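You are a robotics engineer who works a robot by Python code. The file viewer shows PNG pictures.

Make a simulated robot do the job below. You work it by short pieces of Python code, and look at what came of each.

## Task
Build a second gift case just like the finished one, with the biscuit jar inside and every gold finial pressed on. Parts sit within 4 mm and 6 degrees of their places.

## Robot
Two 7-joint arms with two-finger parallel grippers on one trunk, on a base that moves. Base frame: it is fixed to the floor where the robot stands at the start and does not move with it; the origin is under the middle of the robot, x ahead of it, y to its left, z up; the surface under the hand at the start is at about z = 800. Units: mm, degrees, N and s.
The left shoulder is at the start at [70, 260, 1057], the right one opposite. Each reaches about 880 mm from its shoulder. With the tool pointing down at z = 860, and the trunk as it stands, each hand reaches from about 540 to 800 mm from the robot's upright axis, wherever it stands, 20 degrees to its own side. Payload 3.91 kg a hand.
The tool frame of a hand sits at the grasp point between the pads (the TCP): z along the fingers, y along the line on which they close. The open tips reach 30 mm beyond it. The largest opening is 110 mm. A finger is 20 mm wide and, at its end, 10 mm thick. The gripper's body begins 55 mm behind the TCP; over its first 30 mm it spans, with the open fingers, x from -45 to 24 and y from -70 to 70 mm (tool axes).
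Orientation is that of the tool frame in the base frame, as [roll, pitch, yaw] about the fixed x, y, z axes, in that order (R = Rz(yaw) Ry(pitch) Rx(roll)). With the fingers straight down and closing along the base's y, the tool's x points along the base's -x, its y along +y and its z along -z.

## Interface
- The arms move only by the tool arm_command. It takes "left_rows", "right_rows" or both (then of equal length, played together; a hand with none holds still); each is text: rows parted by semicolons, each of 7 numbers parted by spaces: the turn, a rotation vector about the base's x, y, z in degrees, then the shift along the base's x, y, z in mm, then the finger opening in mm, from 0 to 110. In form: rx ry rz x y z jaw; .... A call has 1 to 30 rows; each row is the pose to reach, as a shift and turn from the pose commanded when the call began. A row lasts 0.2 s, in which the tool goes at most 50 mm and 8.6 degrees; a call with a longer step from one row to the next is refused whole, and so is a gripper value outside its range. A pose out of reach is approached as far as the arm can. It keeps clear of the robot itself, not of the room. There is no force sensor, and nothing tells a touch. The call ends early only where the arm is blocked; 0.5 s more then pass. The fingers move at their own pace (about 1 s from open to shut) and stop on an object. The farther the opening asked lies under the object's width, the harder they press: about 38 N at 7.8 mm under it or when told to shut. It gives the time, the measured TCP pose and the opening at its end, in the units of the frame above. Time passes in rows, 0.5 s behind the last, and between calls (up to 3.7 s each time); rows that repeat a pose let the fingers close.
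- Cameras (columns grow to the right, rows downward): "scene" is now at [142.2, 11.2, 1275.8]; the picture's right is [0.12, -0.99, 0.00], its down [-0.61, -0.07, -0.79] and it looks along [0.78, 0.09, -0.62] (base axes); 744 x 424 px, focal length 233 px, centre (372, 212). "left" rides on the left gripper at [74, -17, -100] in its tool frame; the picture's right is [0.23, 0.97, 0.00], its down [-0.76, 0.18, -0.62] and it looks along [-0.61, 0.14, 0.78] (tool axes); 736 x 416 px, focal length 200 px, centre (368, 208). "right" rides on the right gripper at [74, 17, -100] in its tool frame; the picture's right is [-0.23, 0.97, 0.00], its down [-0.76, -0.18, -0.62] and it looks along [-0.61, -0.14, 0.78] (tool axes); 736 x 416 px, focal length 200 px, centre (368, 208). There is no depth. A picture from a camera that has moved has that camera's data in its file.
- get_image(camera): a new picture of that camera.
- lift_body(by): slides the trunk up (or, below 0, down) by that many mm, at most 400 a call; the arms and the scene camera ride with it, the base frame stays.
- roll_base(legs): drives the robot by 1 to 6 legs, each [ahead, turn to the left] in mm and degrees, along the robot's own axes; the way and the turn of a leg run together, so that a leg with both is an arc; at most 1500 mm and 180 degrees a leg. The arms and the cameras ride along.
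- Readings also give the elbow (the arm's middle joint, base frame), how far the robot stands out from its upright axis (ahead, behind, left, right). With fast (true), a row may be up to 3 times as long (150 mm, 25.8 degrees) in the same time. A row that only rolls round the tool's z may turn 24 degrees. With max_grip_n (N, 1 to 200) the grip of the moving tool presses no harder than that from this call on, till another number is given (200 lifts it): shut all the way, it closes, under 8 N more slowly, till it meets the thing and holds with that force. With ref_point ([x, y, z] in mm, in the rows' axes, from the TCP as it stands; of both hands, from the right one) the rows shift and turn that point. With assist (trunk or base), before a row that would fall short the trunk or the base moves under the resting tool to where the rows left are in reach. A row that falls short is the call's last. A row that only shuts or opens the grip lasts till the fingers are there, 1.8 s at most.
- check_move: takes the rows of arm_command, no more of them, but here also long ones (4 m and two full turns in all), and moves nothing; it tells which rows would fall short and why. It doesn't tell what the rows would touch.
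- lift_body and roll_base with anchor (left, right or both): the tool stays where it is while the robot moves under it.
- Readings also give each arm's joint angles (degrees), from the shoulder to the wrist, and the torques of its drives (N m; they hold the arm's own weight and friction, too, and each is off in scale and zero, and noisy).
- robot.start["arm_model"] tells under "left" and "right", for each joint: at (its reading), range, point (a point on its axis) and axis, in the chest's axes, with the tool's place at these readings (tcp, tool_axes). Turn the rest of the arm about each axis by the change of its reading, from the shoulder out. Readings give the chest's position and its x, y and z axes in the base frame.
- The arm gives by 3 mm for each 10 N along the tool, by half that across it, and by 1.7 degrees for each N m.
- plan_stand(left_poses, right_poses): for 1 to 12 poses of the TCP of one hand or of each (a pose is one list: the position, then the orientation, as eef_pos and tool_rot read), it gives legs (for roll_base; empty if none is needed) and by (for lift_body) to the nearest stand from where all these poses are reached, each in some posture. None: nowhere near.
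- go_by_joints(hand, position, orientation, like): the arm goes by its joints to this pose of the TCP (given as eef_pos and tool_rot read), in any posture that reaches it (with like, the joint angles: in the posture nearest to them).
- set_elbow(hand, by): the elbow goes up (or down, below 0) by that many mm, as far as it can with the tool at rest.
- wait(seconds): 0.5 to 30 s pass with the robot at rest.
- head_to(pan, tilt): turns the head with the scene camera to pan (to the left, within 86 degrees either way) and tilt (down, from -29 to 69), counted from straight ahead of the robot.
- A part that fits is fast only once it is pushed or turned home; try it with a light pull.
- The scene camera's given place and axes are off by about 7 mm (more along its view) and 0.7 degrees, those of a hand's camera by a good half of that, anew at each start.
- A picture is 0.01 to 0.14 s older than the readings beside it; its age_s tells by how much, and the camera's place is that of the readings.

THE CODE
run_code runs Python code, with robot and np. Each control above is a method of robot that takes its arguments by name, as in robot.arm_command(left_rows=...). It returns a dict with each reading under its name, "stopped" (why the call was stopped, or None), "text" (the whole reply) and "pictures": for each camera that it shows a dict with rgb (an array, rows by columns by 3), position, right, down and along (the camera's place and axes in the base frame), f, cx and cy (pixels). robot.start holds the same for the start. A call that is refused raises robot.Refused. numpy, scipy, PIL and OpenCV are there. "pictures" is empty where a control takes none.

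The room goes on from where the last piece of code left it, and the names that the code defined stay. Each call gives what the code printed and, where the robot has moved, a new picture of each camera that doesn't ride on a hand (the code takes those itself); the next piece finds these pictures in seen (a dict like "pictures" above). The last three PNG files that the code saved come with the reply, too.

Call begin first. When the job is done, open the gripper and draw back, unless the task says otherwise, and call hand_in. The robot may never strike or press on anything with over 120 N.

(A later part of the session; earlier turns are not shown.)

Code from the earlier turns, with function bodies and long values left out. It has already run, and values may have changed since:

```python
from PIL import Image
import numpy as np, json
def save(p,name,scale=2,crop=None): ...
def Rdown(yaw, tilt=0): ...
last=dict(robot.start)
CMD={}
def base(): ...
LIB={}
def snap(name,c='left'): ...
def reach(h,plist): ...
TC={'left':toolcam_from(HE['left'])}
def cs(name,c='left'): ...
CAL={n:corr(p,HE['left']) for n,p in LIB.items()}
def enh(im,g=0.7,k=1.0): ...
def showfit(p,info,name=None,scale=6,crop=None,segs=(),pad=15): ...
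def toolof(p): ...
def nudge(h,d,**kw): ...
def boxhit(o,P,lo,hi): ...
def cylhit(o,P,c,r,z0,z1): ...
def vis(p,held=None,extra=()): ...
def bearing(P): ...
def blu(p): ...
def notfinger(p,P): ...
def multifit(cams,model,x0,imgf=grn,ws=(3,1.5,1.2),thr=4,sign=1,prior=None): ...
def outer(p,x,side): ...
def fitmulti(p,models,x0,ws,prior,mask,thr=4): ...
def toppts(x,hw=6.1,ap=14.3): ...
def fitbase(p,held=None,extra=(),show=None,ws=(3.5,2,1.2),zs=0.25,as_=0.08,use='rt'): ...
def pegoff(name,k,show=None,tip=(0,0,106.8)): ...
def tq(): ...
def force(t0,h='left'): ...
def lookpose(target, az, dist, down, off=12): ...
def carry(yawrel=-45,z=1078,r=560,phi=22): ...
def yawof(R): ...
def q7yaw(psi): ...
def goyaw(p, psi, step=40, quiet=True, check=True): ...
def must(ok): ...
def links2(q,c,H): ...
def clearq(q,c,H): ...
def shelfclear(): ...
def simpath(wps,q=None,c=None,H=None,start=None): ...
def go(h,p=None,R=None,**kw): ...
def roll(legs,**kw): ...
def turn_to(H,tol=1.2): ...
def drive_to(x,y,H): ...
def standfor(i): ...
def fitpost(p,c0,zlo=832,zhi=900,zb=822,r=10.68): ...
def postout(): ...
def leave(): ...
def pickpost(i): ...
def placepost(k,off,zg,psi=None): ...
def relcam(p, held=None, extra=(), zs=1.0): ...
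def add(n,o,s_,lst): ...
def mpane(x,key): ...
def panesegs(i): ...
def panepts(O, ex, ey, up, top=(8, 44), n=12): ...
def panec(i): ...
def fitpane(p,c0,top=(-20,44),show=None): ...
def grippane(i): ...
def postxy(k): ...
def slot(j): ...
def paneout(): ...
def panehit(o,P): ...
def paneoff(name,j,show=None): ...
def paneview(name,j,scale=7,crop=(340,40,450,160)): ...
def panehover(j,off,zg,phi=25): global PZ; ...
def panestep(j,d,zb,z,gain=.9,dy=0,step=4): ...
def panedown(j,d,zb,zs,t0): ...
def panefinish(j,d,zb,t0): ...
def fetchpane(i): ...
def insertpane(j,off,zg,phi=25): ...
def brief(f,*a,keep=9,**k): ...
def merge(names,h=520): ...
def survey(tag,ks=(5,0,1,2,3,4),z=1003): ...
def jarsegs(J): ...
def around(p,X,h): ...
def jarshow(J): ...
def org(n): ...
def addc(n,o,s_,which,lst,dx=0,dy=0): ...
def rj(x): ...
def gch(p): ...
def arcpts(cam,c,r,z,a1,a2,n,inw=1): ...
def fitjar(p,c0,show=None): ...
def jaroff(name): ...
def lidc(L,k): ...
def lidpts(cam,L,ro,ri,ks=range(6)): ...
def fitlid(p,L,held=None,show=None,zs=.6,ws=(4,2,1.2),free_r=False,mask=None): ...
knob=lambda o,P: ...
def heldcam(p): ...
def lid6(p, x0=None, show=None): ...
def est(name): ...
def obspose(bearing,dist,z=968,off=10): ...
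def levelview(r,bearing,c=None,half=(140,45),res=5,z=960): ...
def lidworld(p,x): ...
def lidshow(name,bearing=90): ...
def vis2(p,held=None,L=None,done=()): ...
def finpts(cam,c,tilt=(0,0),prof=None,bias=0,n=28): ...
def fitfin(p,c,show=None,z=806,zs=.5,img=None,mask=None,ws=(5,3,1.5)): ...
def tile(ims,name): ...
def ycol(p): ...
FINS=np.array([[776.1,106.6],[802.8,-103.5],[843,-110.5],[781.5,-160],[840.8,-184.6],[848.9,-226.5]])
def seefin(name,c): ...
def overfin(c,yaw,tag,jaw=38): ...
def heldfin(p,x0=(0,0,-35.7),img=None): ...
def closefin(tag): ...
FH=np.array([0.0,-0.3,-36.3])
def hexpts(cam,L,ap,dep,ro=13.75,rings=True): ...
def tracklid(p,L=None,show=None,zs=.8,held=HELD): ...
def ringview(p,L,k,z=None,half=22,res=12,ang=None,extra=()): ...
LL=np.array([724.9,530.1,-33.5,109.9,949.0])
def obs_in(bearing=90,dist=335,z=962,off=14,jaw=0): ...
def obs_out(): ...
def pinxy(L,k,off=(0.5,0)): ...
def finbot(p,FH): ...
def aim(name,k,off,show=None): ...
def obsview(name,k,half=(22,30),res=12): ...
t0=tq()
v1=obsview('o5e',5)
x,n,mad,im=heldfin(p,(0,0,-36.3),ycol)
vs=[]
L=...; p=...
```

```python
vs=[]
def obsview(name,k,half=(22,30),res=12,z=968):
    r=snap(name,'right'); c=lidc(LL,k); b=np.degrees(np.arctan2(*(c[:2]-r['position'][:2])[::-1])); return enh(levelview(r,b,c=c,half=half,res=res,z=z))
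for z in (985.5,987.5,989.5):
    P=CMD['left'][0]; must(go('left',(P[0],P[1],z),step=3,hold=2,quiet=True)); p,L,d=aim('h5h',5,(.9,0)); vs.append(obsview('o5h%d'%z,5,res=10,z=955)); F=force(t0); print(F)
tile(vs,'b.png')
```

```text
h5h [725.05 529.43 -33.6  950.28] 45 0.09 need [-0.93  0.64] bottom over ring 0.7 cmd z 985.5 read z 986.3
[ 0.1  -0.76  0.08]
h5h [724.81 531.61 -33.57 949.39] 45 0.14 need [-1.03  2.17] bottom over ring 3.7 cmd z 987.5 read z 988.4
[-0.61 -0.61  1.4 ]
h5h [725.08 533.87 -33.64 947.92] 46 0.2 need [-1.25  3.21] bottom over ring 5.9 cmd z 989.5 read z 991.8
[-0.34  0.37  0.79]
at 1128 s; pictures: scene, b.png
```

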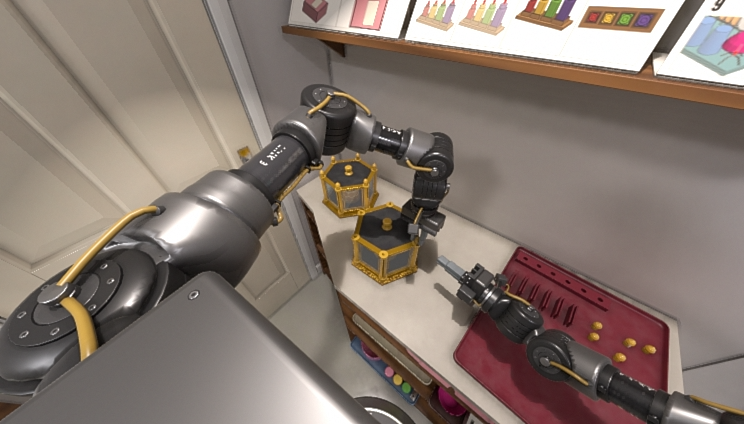

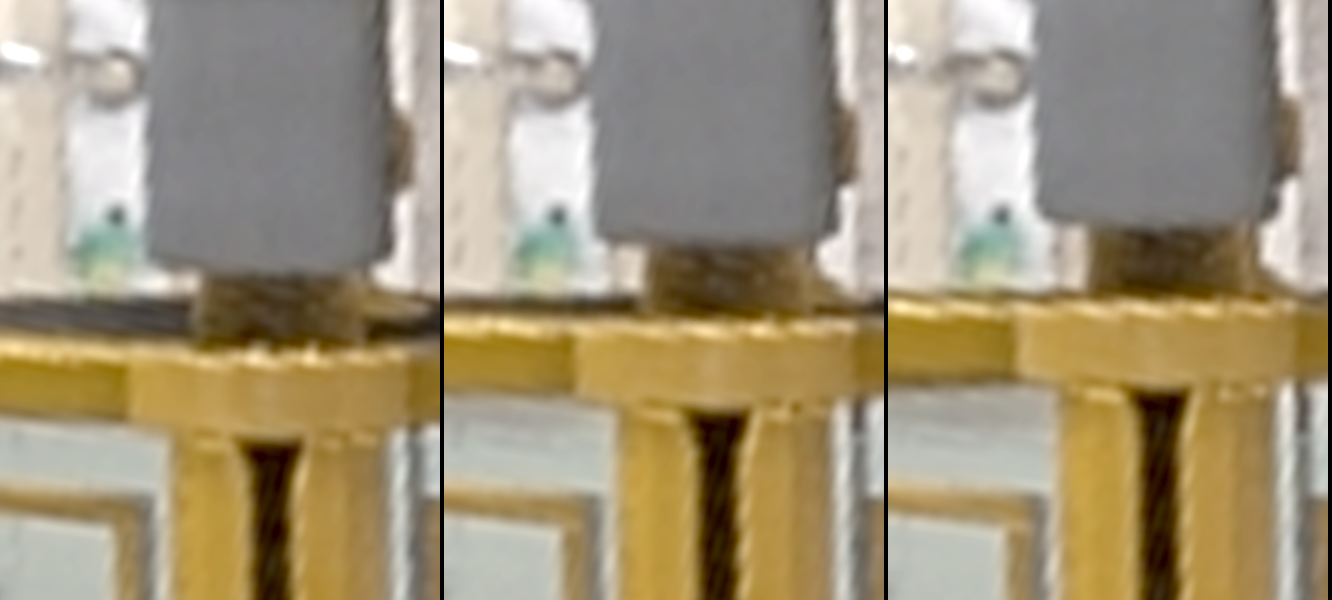

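```python
vs=[]
P=CMD['left'][0]; must(go('left',(P[0]-.3,P[1]+.8,985),step=1.5,hold=1,quiet=True)); print(force(t0))
P=CMD['left'][0]; must(go('left',(P[0],P[1],979),step=1.5,hold=2,quiet=True)); print(force(t0)); p,L,d=aim('h5i',5,(.9,0)); vs.append(obsview('o5i',5,res=10,z=955))
P=CMD['left'][0]; must(go('left',(P[0],P[1],984.5),step=3,hold=1,quiet=True))
must(go('left',jaw=38,hold=1,quiet=True)); must(nudge('left',[0,0,50],step=15,hold=1)); DONE=[5]
vs.append(obsview('o5j',5,res=10,z=955)); tile(vs,'b.png')
r=LIB['o5j']; save(r,'a.png',2); p=cs('h5j'); save(p,'c.png',2); print(tracklid(p,held=None)[0])
```

```text
[-0.86  0.57  1.92]
[ -1.25  -0.59 -11.17]
h5i [724.65 528.93 -33.74 950.39] 45 0.09 need [-0.81  0.16] bottom over ring 0.3 cmd z 979.0 read z 985.9
left pos [720.1, 418.9, 1035.1] err [ 1.74 -1.41  0.6 ] [-0.11 -0.09 -0.2 ] gap 37.9 q [98.6, 22.1, -110.4, 89.8, -72.8, 8.0, 152.7] stop None
[724.78 530.55 -33.65 109.9  948.88]
at 1133 s; pictures: scene, b.png, a.png, c.png
```

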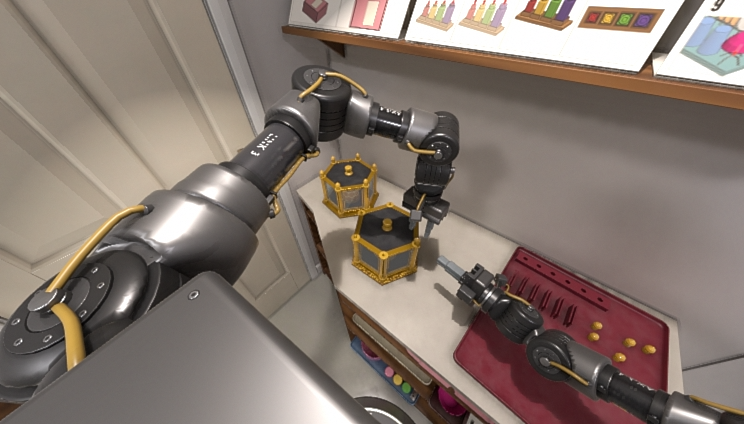

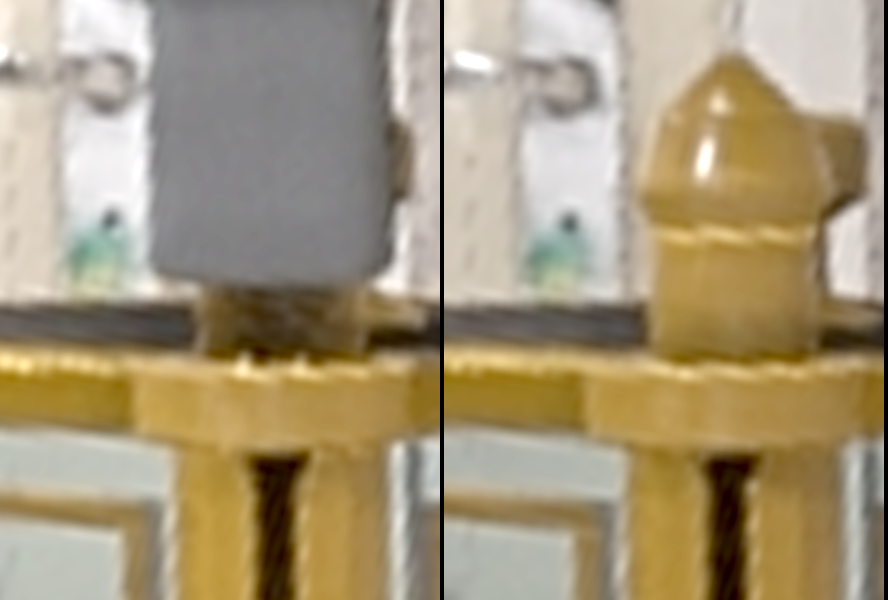

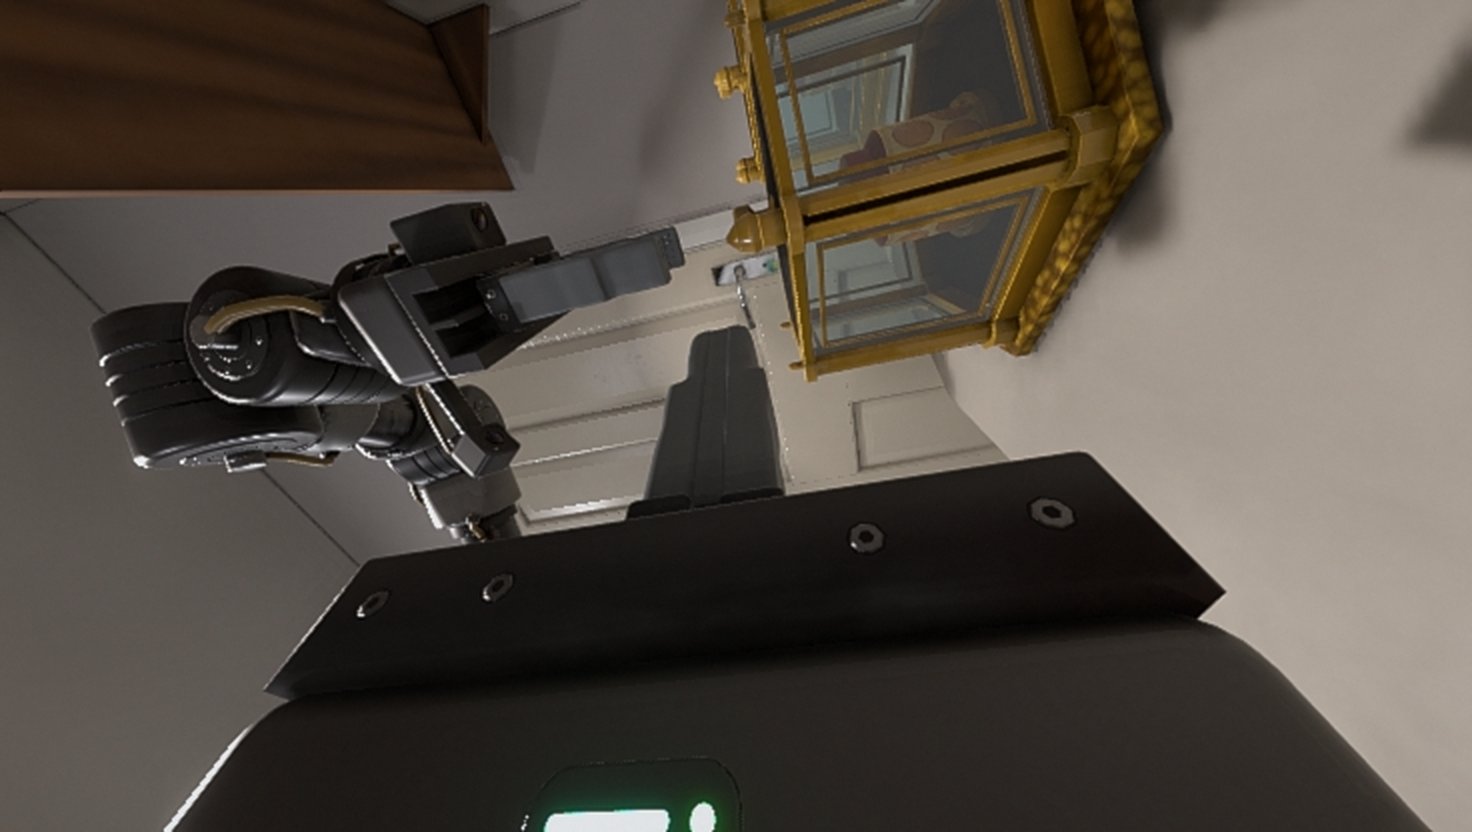

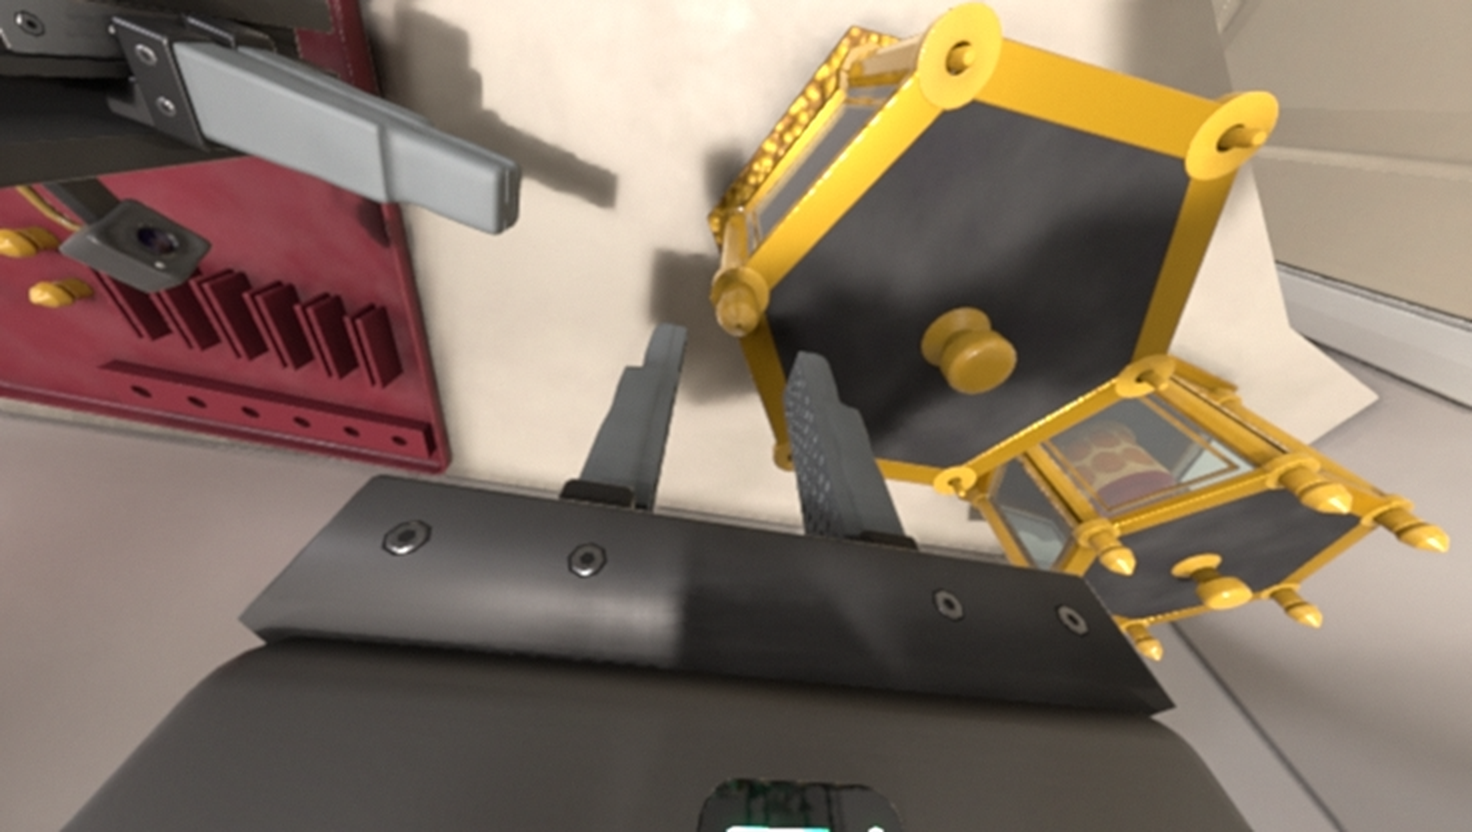

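```python
LL=np.array([724.8,530.0,-33.6,109.9,949.5])
def fetch(i,yaw,stand,tag):
    obs_out(); leave(); c=FINS[i]; H=np.degrees(np.arctan2(c[1]-stand[1],c[0]-stand[0]))-28
    drive_to(*stand,H)
    ok,t=reach('left',[((c[0],c[1],915),Rdown(yaw)),((c[0],c[1],843),Rdown(yaw))]); assert ok,t
    x,d,ims=overfin(c,yaw,tag); assert np.linalg.norm(d)<1.0
    a,b,im2=closefin(tag); tile(ims+im2,'b.png'); assert 15.5<last['left_finger_gap']<18.5
    return a,b
a,b=fetch(3,-50,(135,10),'g3'); save(CAL['g3e'],'a.png',2)
```

```text
stand (array([ 133.9,   11. , 1319.6]), np.float64(-42.357703743308896)) shelf 37
g3a [ 780.73 -158.87  805.67    0.34] 34 0.11 off [-1.2  -0.01] tool z 874.3
g3b [ 780.26 -159.61  805.34    0.33] 34 0.11 off [0.19 0.53] tool z 862.7
g3c [ 784.24 -161.39  800.96    0.78] 34 0.14 off [ 2.55 -0.39] tool z 843.3
g3c [ 785.78 -163.75  795.83    1.18] 34 0.06 off [ 2.35 -2.66] tool z 842.5
g3c [ 784.32 -163.42  806.01   -1.  ] 17 0.5 off [-0.34 -1.33] tool z 842.8
g3c [ 787.71 -164.05  790.16    1.74] 34 0.07 off [ 3.39 -0.97] tool z 842.2
g3c [ 786.71 -163.73  794.47    1.45] 34 0.09 off [-1.58  0.38] tool z 843.1
Traceback (most recent call last):
  File "code128", line 9, in <module>
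    a,b=fetch(3,-50,(135,10),'g3'); save(CAL['g3e'],'a.png',2)
        ~~~~~^^^^^^^^^^^^^^^^^^^^^
  File "code128", line 6, in fetch
    x,d,ims=overfin(c,yaw,tag); assert np.linalg.norm(d)<1.0
                                       ^^^^^^^^^^^^^^^^^^^^^
AssertionError
at 1160 s; pictures: scene
```

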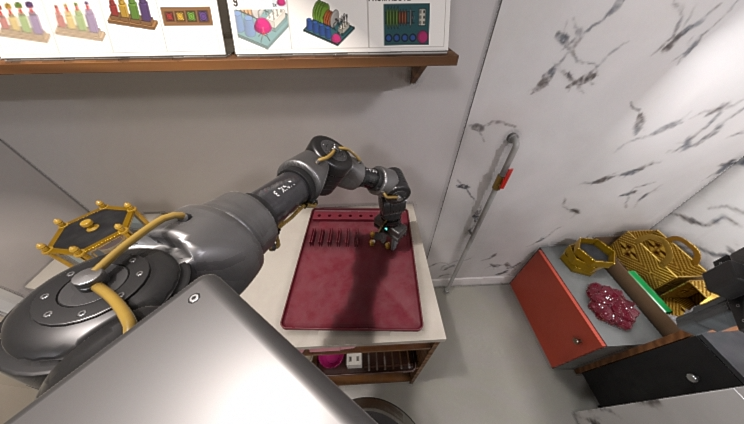

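```python
def fitfin(p,c,show=None,z=805.8,zs=.5,img=None,mask=None,ws=(5,3,1.5)):
    m=lambda x:finpts(p['position'],np.array([x[0],x[1],z]),bias=x[2])
    x,inf=fitmulti(p,[(m,gch(p) if img is None else img,1)],[c[0],c[1],0],ws,lambda x:[x[2]*.3],mask or vis2(p),thr=3)
    im=showfit(p,inf,show,8,pad=8); return np.array([x[0],x[1],z,x[2]]),inf,im
x,d,im=seefin('g3c',FINS[3]); tile([im],'b.png'); save(CAL['g3c'],'a.png',2)
```

```text
g3c [ 782.6  -159.64  805.8     0.46] 34 0.15 off [-4.95  3.47] tool z 843.4
at 1160 s; pictures: b.png, a.png
```

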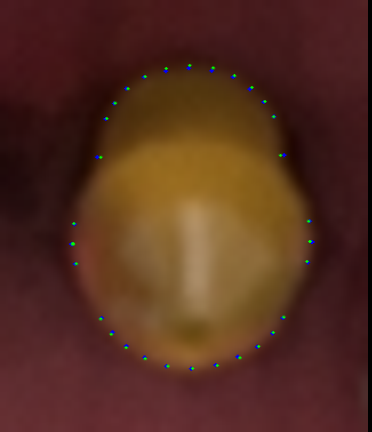

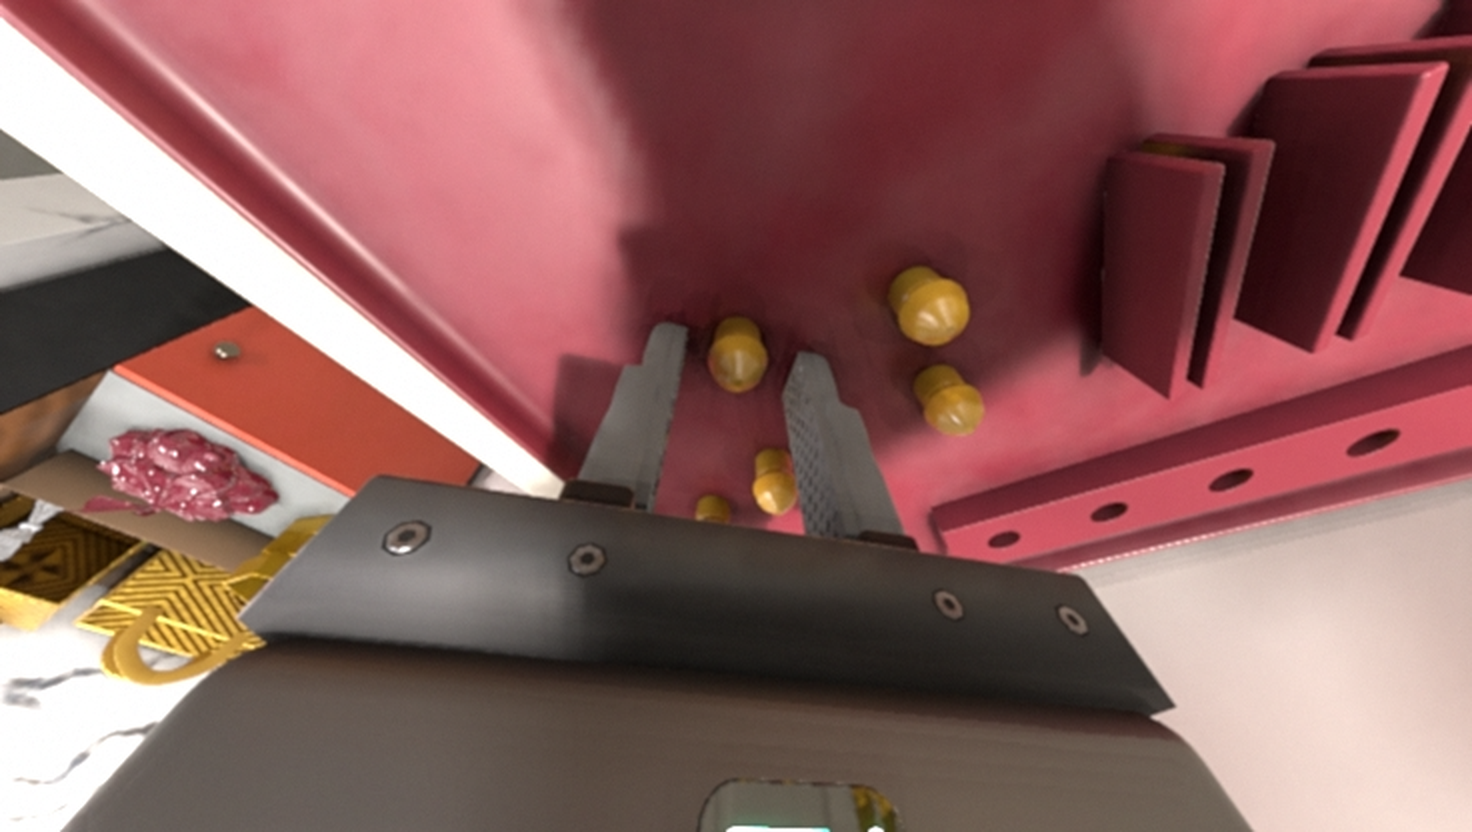

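```python
for i in range(6):
    if np.linalg.norm(d)<.7: break
    g=.9 if np.linalg.norm(d)>2.5 else .7
    must(nudge('left',[g*d[0],g*d[1],0],hold=2,quiet=True)); x,d,im=seefin('g3c',x[:2])
assert np.linalg.norm(d)<.9
def heldfin(p,x0=(0,0,-35.7),img=None):
    q=heldcam(p); q['gap']=last['left_finger_gap']; tp,tR=toolof(q); o=TC['left'][0]; g=q['gap']/2
    def mask(P):
        Q=(P-tp)@tR; return ~(boxhit(o,Q,(-11,g-1.2,-60),(11,g+19,31))|boxhit(o,Q,(-11,-g-19,-60),(11,-g+1.2,31)))
    m=lambda x:finpts(q['position'],np.array([x[0],x[1],x0[2]]),tilt=(x[2],0),bias=x[3])
    x,inf=fitmulti(q,[(m,ycol(q) if img is None else img(q),1)],[x0[0],x0[1],0,.2],(3,2,1.2),lambda x:[x[2]*.03,(x[3]-.2)*.5,x[1]*.3],mask,thr=2.5)
    return np.array([x[0],x[1],x0[2],x[2],x[3]]),inf['n'],inf['mad'],showfit(q,inf,None,8,crop=(345,155,395,215))
a,b,im2=closefin('g3'); tile([im]+im2,'b.png')
```

```text
g3c [ 780.63 -159.24  805.8     0.4 ] 34 0.12 off [-0.63  0.99] tool z 842.2
g3c [ 781.16 -158.96  805.8     0.25] 34 0.19 off [-0.43  0.49] tool z 840.7
left pos [781.0, -160.4, 842.5] err [ 0.44 -0.85 -0.5 ] [ 0.05 -0.22  0.  ] gap 16.9 q [78.9, 24.3, -120.7, 61.1, -54.1, 6.8, 124.2] stop None
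closed [ -0.42  -0.12 -36.39   0.76   0.32] 15 0.08
lifted [ -0.44  -0.32 -36.39   0.37   0.36] 16 0.07 16.9
at 1164 s; pictures: scene, b.png
```

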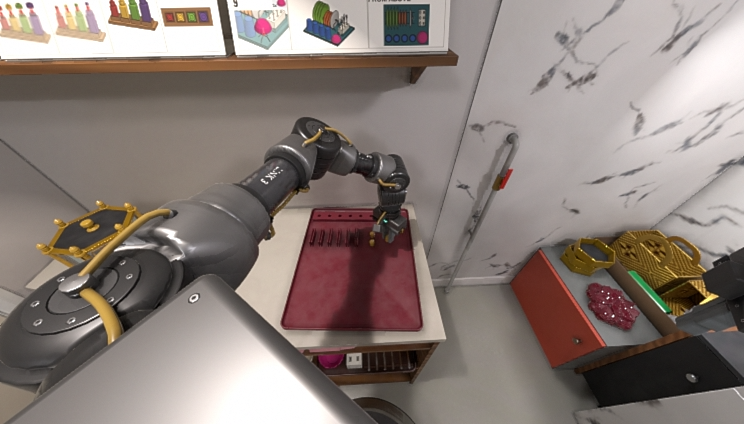

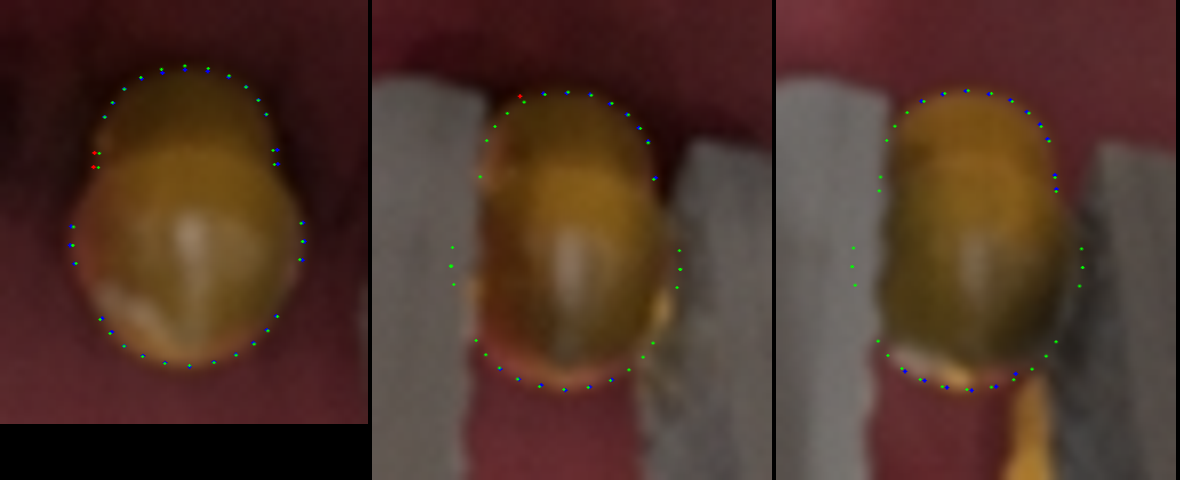

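```python
def hover(k,yaw,b,H=0,obs=dict(),off=None):
    global FH,t0
    FH=np.array([b[0],b[1]+16.5*np.radians(b[3])*.5,b[2]]); print('FH',FH)
    leave(); drive_to(160,230,H)
    off=(.5,0) if off is None else off
    c=pinxy(LL,k,off); ok,t=reach('left',[(np.r_[c,1050],Rdown(base()[1]-45))]); assert ok,t
    goyaw(np.r_[c,1050],yaw,step=35); obs_in(**obs)
    must(go('left',np.r_[c,1020],step=15,hold=2,quiet=True))
    p,L,d=aim('h%da'%k,k,off); assert np.linalg.norm(d)<6; v0=ringview(p,L,k,half=18)
    must(nudge('left',[.8*d[0],.8*d[1],-19],step=10,hold=2,quiet=True))
    for i in range(3):
        p,L,d=aim('h%db'%k,k,off,'a.png'); assert np.linalg.norm(d)<5
        if np.linalg.norm(d)<.8 or i==2: break
        must(nudge('left',[.7*d[0],.7*d[1],0],hold=2,quiet=True))
    t0=tq(); tile([v0,ringview(p,L,k,half=18),obsview('o%db'%k,k,half=(25,25),z=965)],'b.png'); print('shelf',shelfclear())
hover(2,-5,b)
```

```text
FH [ -0.44  -0.26 -36.39]
stand (array([ 164.2,  235.2, 1325.3]), np.float64(-1.862388169271524)) shelf 108
h2a [724.12 530.1  -33.54 949.07] 51 0.12 need [-1.37 -2.08] bottom over ring 33.9 cmd z 1020.0 read z 1019.7
h2b [724.51 529.55 -33.56 949.09] 31 0.1 need [0.75 0.05] bottom over ring 15.6 cmd z 1001.0 read z 1000.5
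shelf 115
at 1187 s; pictures: scene, a.png, b.png
```

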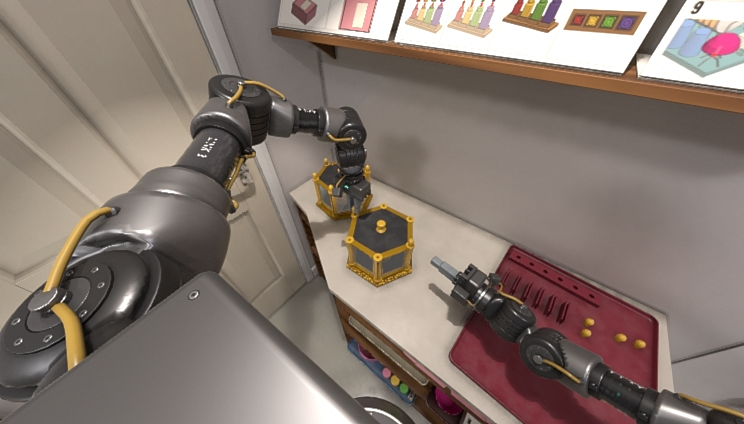

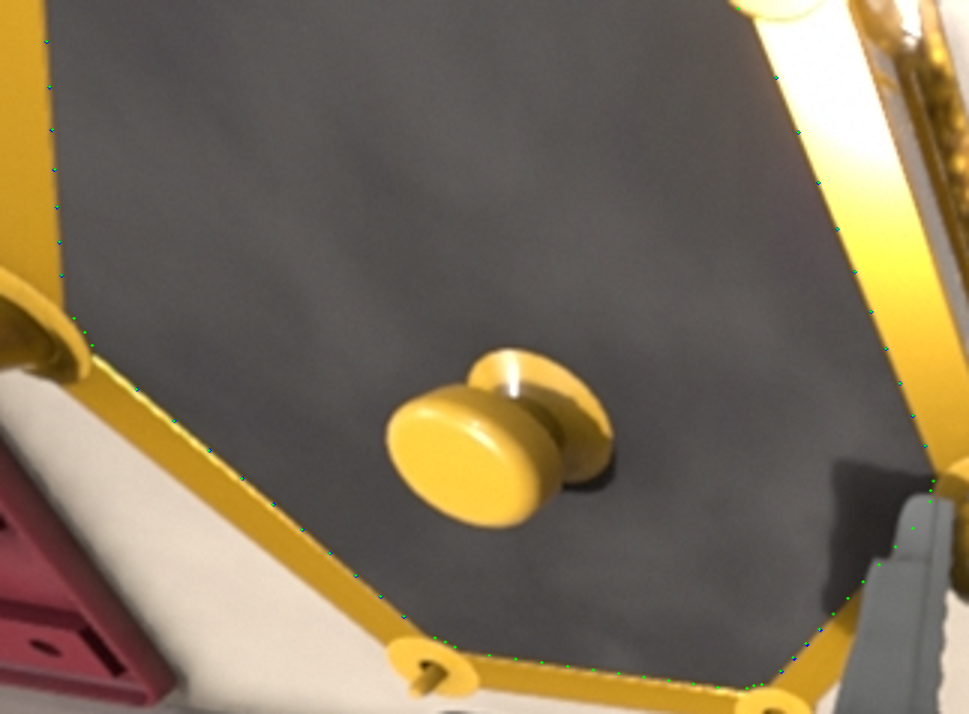

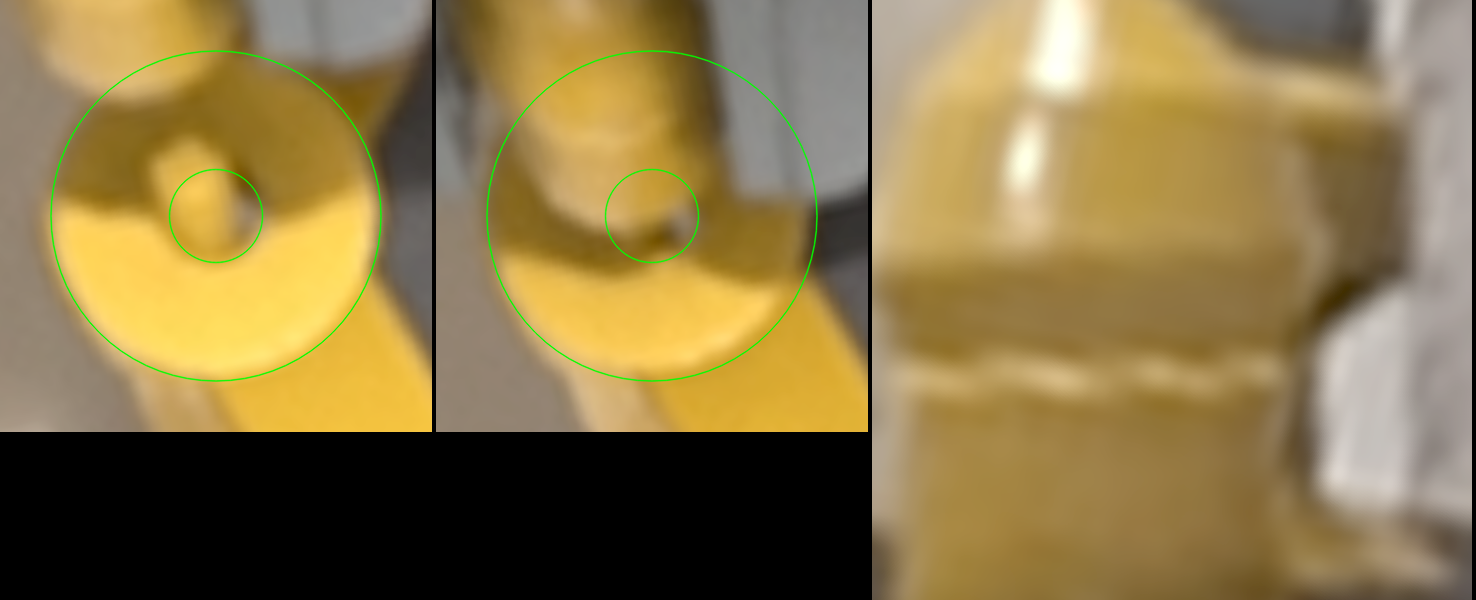

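```python
P,R=obspose(72,335,z=962,off=14); must(go('right',P,R,step=20,hold=1,quiet=True))
must(nudge('left',[.9,.7,-2],hold=2,quiet=True))
p,L,d=aim('h2c',2,(.8,0)); tile([ringview(p,L,2,half=18),obsview('o2c',2,half=(25,25),z=965)],'b.png')
```

```text
h2c [724.12 529.68 -33.67 948.42] 30 0.09 need [0.01 0.29] bottom over ring 12.6 cmd z 999.0 read z 997.5
at 1189 s; pictures: scene, b.png
```

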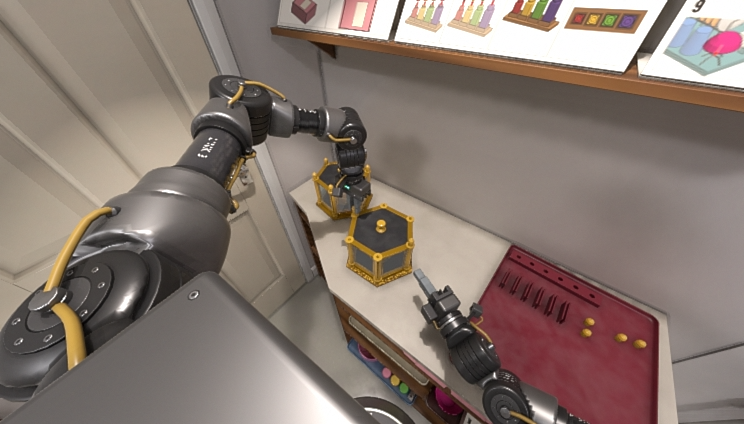

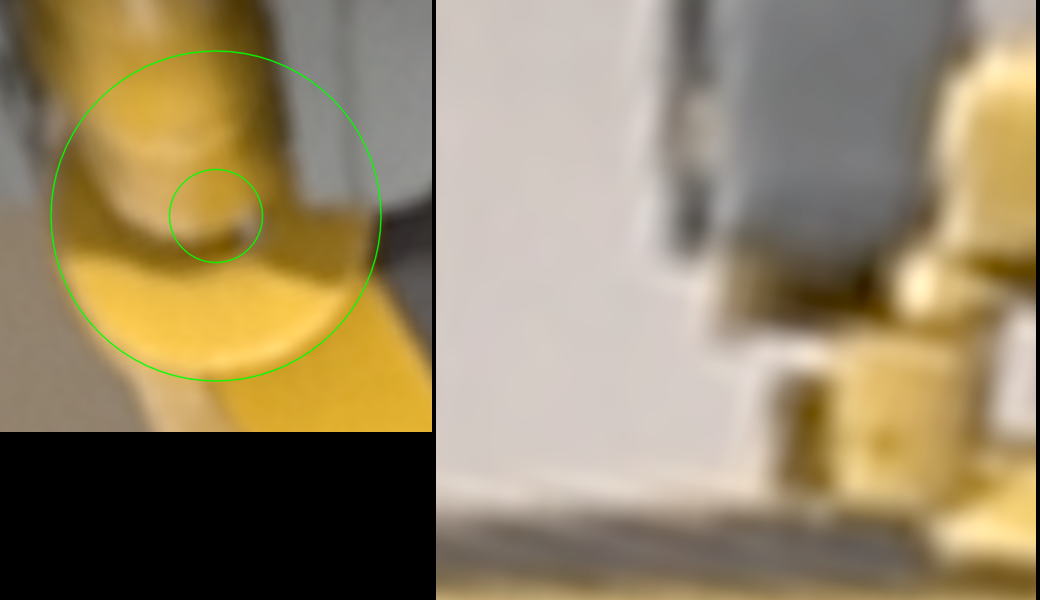

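```python
def slideon(k,off,first=(0,0)):
    vs=[]; zring=949.5-FH[2]
    must(go('left',(CMD['left'][0][0]+first[0],CMD['left'][0][1]+first[1],zring+10.5),step=2,hold=1,quiet=True))
    for z in (6.5,3,0):
        P=CMD['left'][0]; must(go('left',(P[0],P[1],zring+z),step=1.7,hold=2,quiet=True)); p,L,d=aim('h%dd'%k,k,off); F=force(t0); print('   F',F)
        vs.append(obsview('o%dd'%k,k,half=(18,25),res=10,z=965)); h=finbot(p,FH)[2]-L[4]
        if F[2]<-4.5 and h>4: print('EARLY FORCE'); tile(vs+[ringview(p,L,k,half=18)],'b.png'); return False
        if z>0 and np.linalg.norm(d)>1.2: CMDd=np.clip(d*.5,-1,1); must(nudge('left',[CMDd[0],CMDd[1],0],quiet=True))
    for z in (-5,-9.5,-12):
        P=CMD['left'][0]; must(go('left',(P[0],P[1],zring+z),step=1.7,hold=2,quiet=True)); p,L,d=aim('h%de'%k,k,off); F=force(t0); print('   F',F)
        if F[2]<-16: break
    vs.append(obsview('o%de'%k,k,half=(18,25),res=10,z=965))
    P=CMD['left'][0]; must(go('left',(P[0],P[1],zring-.5),step=3,hold=2,quiet=True)); p,L,d=aim('h%df'%k,k,off); print('   F',force(t0))
    tile(vs+[ringview(p,L,k,half=18)],'b.png'); return True
ok=slideon(2,(1.1,0),(0,.5))
```

```text
h2d [724.22 529.49 -33.6  949.56] 28 0.03 need [0.98 0.73] bottom over ring 6.7 cmd z 992.4 read z 991.7
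   F [ 0.51  0.12 -0.46]
h2d [723.83 529.79 -33.69 948.3 ] 27 0.06 need [0.79 0.48] bottom over ring 3.6 cmd z 988.9 read z 989.8
   F [ 0.1  -0.07 -1.28]
h2d [724.05 530.67 -33.63 948.98] 26 0.02 need [0.37 0.13] bottom over ring 0.7 cmd z 985.9 read z 986.6
   F [0.23 0.37 0.04]
h2e [725.53 530.11 -33.82 949.49] 25 0.04 need [0.5  0.13] bottom over ring 0.8 cmd z 980.9 read z 985.9
   F [  1.72  -0.95 -10.58]
h2e [724.49 530.77 -33.9  948.79] 27 0.03 need [0.15 1.11] bottom over ring 0.3 cmd z 976.4 read z 985.6
   F [  1.7   -1.01 -20.63]
h2f [724.3  529.95 -33.7  947.28] 25 0.02 need [0.49 0.43] bottom over ring 0.4 cmd z 985.4 read z 986.4
   F [-0.52 -0.49 -3.31]
at 1196 s; pictures: scene, b.png
```

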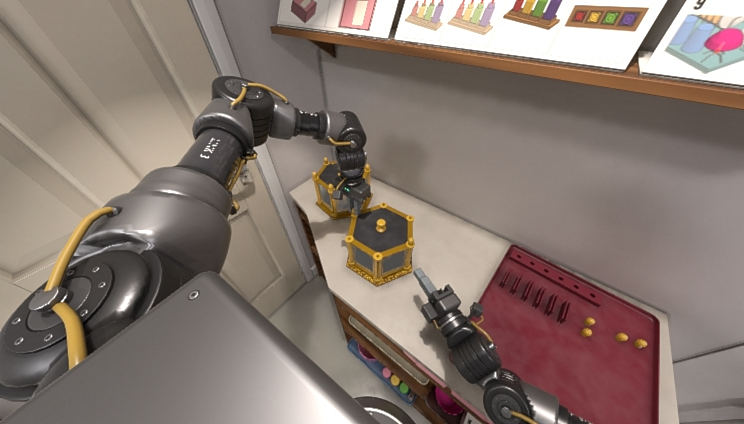

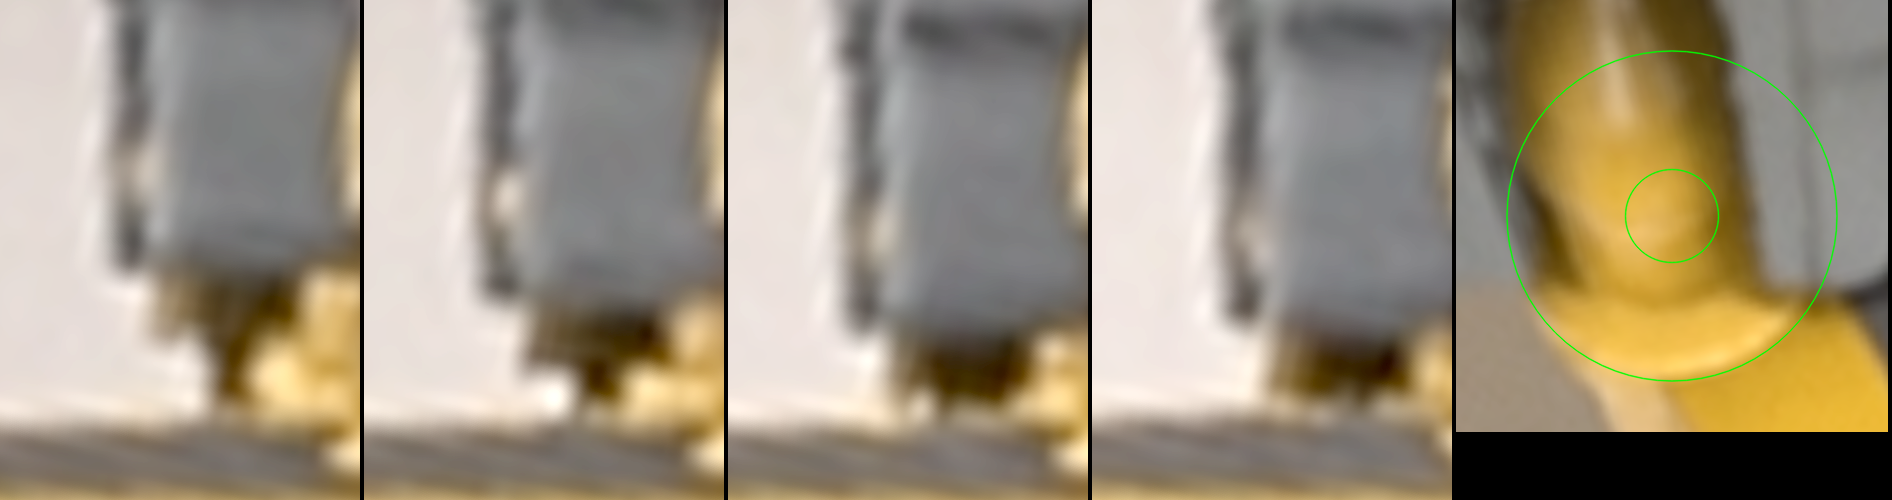

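```python
def pulltest(k,off,up=3.0):
    zring=949.5-FH[2]; crop=(335,135,405,200)
    cr=lambda p:np.array(Image.fromarray(p['rgb']).crop(crop).resize((420,390),Image.BICUBIC))
    vs=[obsview('o%dg'%k,k,half=(22,20),res=10,z=955)]; ws=[cr(cs('h%dg'%k))]
    P=CMD['left'][0]; must(go('left',(P[0],P[1],zring+up),step=1.5,hold=2,quiet=True)); print('pull',last['left_eef_pos'],force(t0))
    vs.append(obsview('o%dh'%k,k,half=(22,20),res=10,z=955)); ws.append(cr(cs('h%dh'%k)))
    must(go('left',(P[0],P[1],zring-6.5),step=1.7,hold=2,quiet=True)); print('reseat',last['left_eef_pos'],force(t0))
    must(go('left',(P[0],P[1],zring-1),step=3,hold=1,quiet=True))
    must(go('left',jaw=38,hold=1,quiet=True)); must(nudge('left',[0,0,50],step=15,hold=1,quiet=True)); DONE.append(k)
    vs.append(obsview('o%di'%k,k,half=(22,20),res=10,z=962)); p=cs('h%di'%k); print(tracklid(p,held=None)[0])
    tile(vs,'a.png'); tile(ws,'b.png'); save(p,'c.png',2)
pulltest(2,(1.1,0))
```

```text
pull [733.2, 640.3, 986.4] [0.63 0.46 1.59]
reseat [732.3, 640.7, 984.5] [  1.01   0.13 -14.56]
[724.08 530.94 -33.44 109.9  948.98]
at 1202 s; pictures: scene, a.png, b.png, c.png
```

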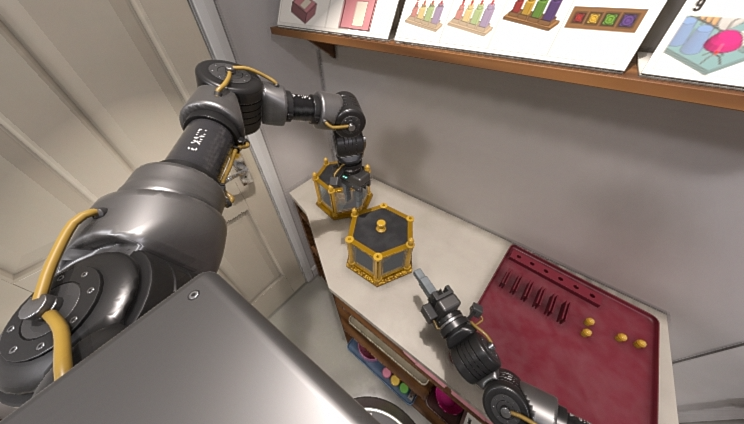

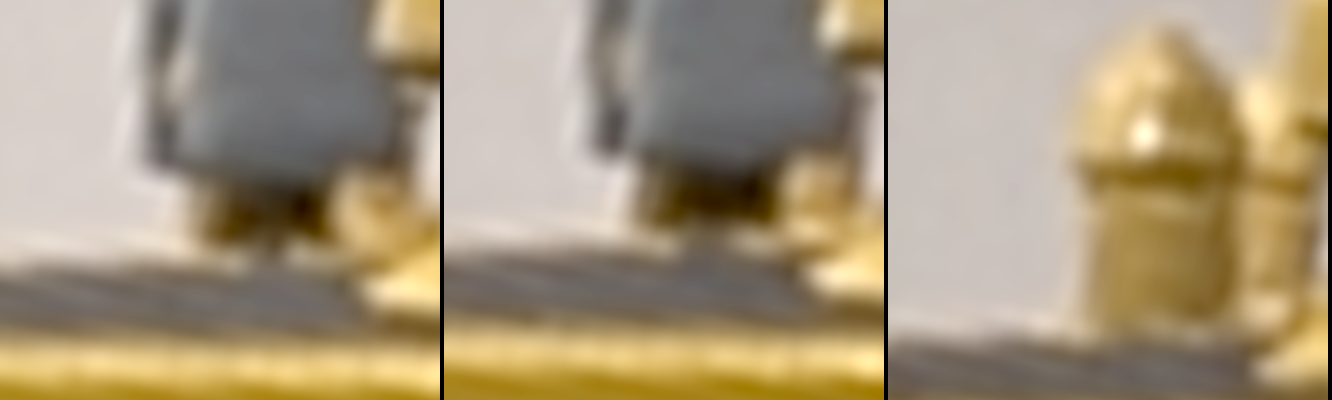

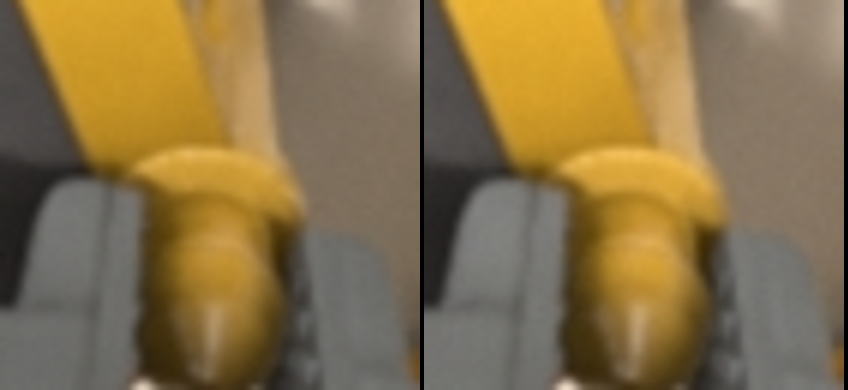

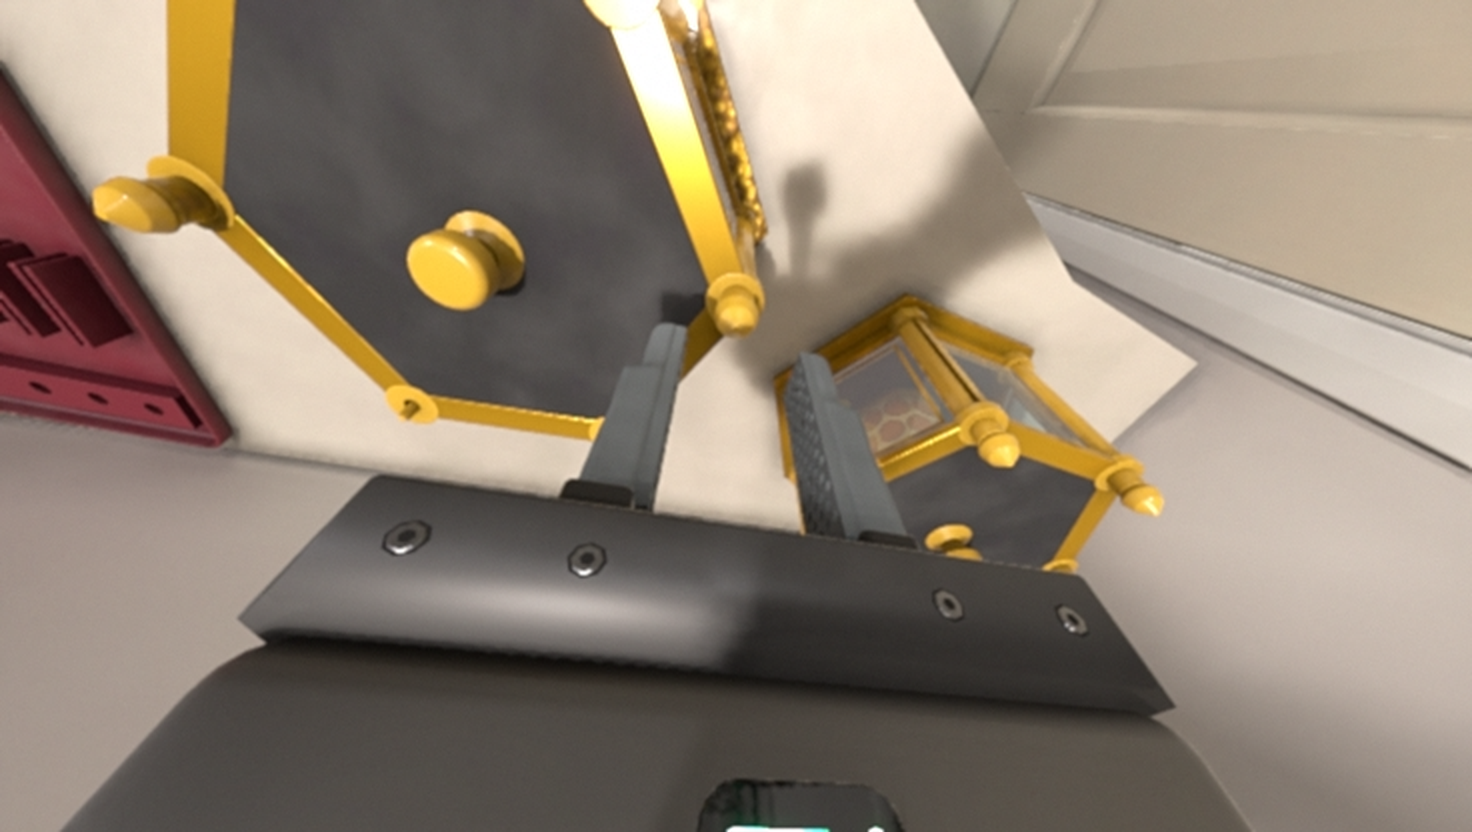

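```python
LL=np.array([724.3,530.2,-33.6,109.9,949.3])
a,b=fetch(1,-38,(135,10),'g1'); save(CAL['g1e'],'a.png',2)
```

```text
stand (array([ 134.1,   10. , 1322.1]), np.float64(-37.09907954159812)) shelf 49
g1a [ 803.02 -102.75  805.8     0.53] 34 0.09 off [ 3.53 -3.2 ] tool z 873.6
g1b [ 803.21 -102.69  805.8     0.41] 34 0.1 off [0.31 0.91] tool z 861.3
g1c [ 803.02 -102.83  805.8     0.37] 34 0.1 off [-0.39  0.94] tool z 841.9
g1c [ 803.02 -102.84  805.8     0.36] 34 0.12 off [-0.49  0.94] tool z 842.2
g1c [ 803.85 -103.76  805.8     0.47] 34 0.1 off [-0.42 -0.72] tool z 842.9
g1c [ 801.81 -102.87  805.8     0.38] 34 0.1 off [-0.88  0.53] tool z 842.8
g1c [ 803.11 -103.06  805.8     0.36] 34 0.11 off [-0.31 -0.42] tool z 842.5
left pos [804.7, -103.3, 841.4] err [ 0.49  0.85 -1.6 ] [ 0.2  0.1 -0. ] gap 17.1 q [78.7, 23.5, -120.3, 57.8, -55.0, 8.5, 128.8] stop None
closed [ -0.4   -0.1  -36.07   0.04   0.28] 16 0.09
lifted [ -0.59   0.2  -36.07  -1.47   0.2 ] 14 0.09 17.1
at 1233 s; pictures: scene, b.png, a.png
```

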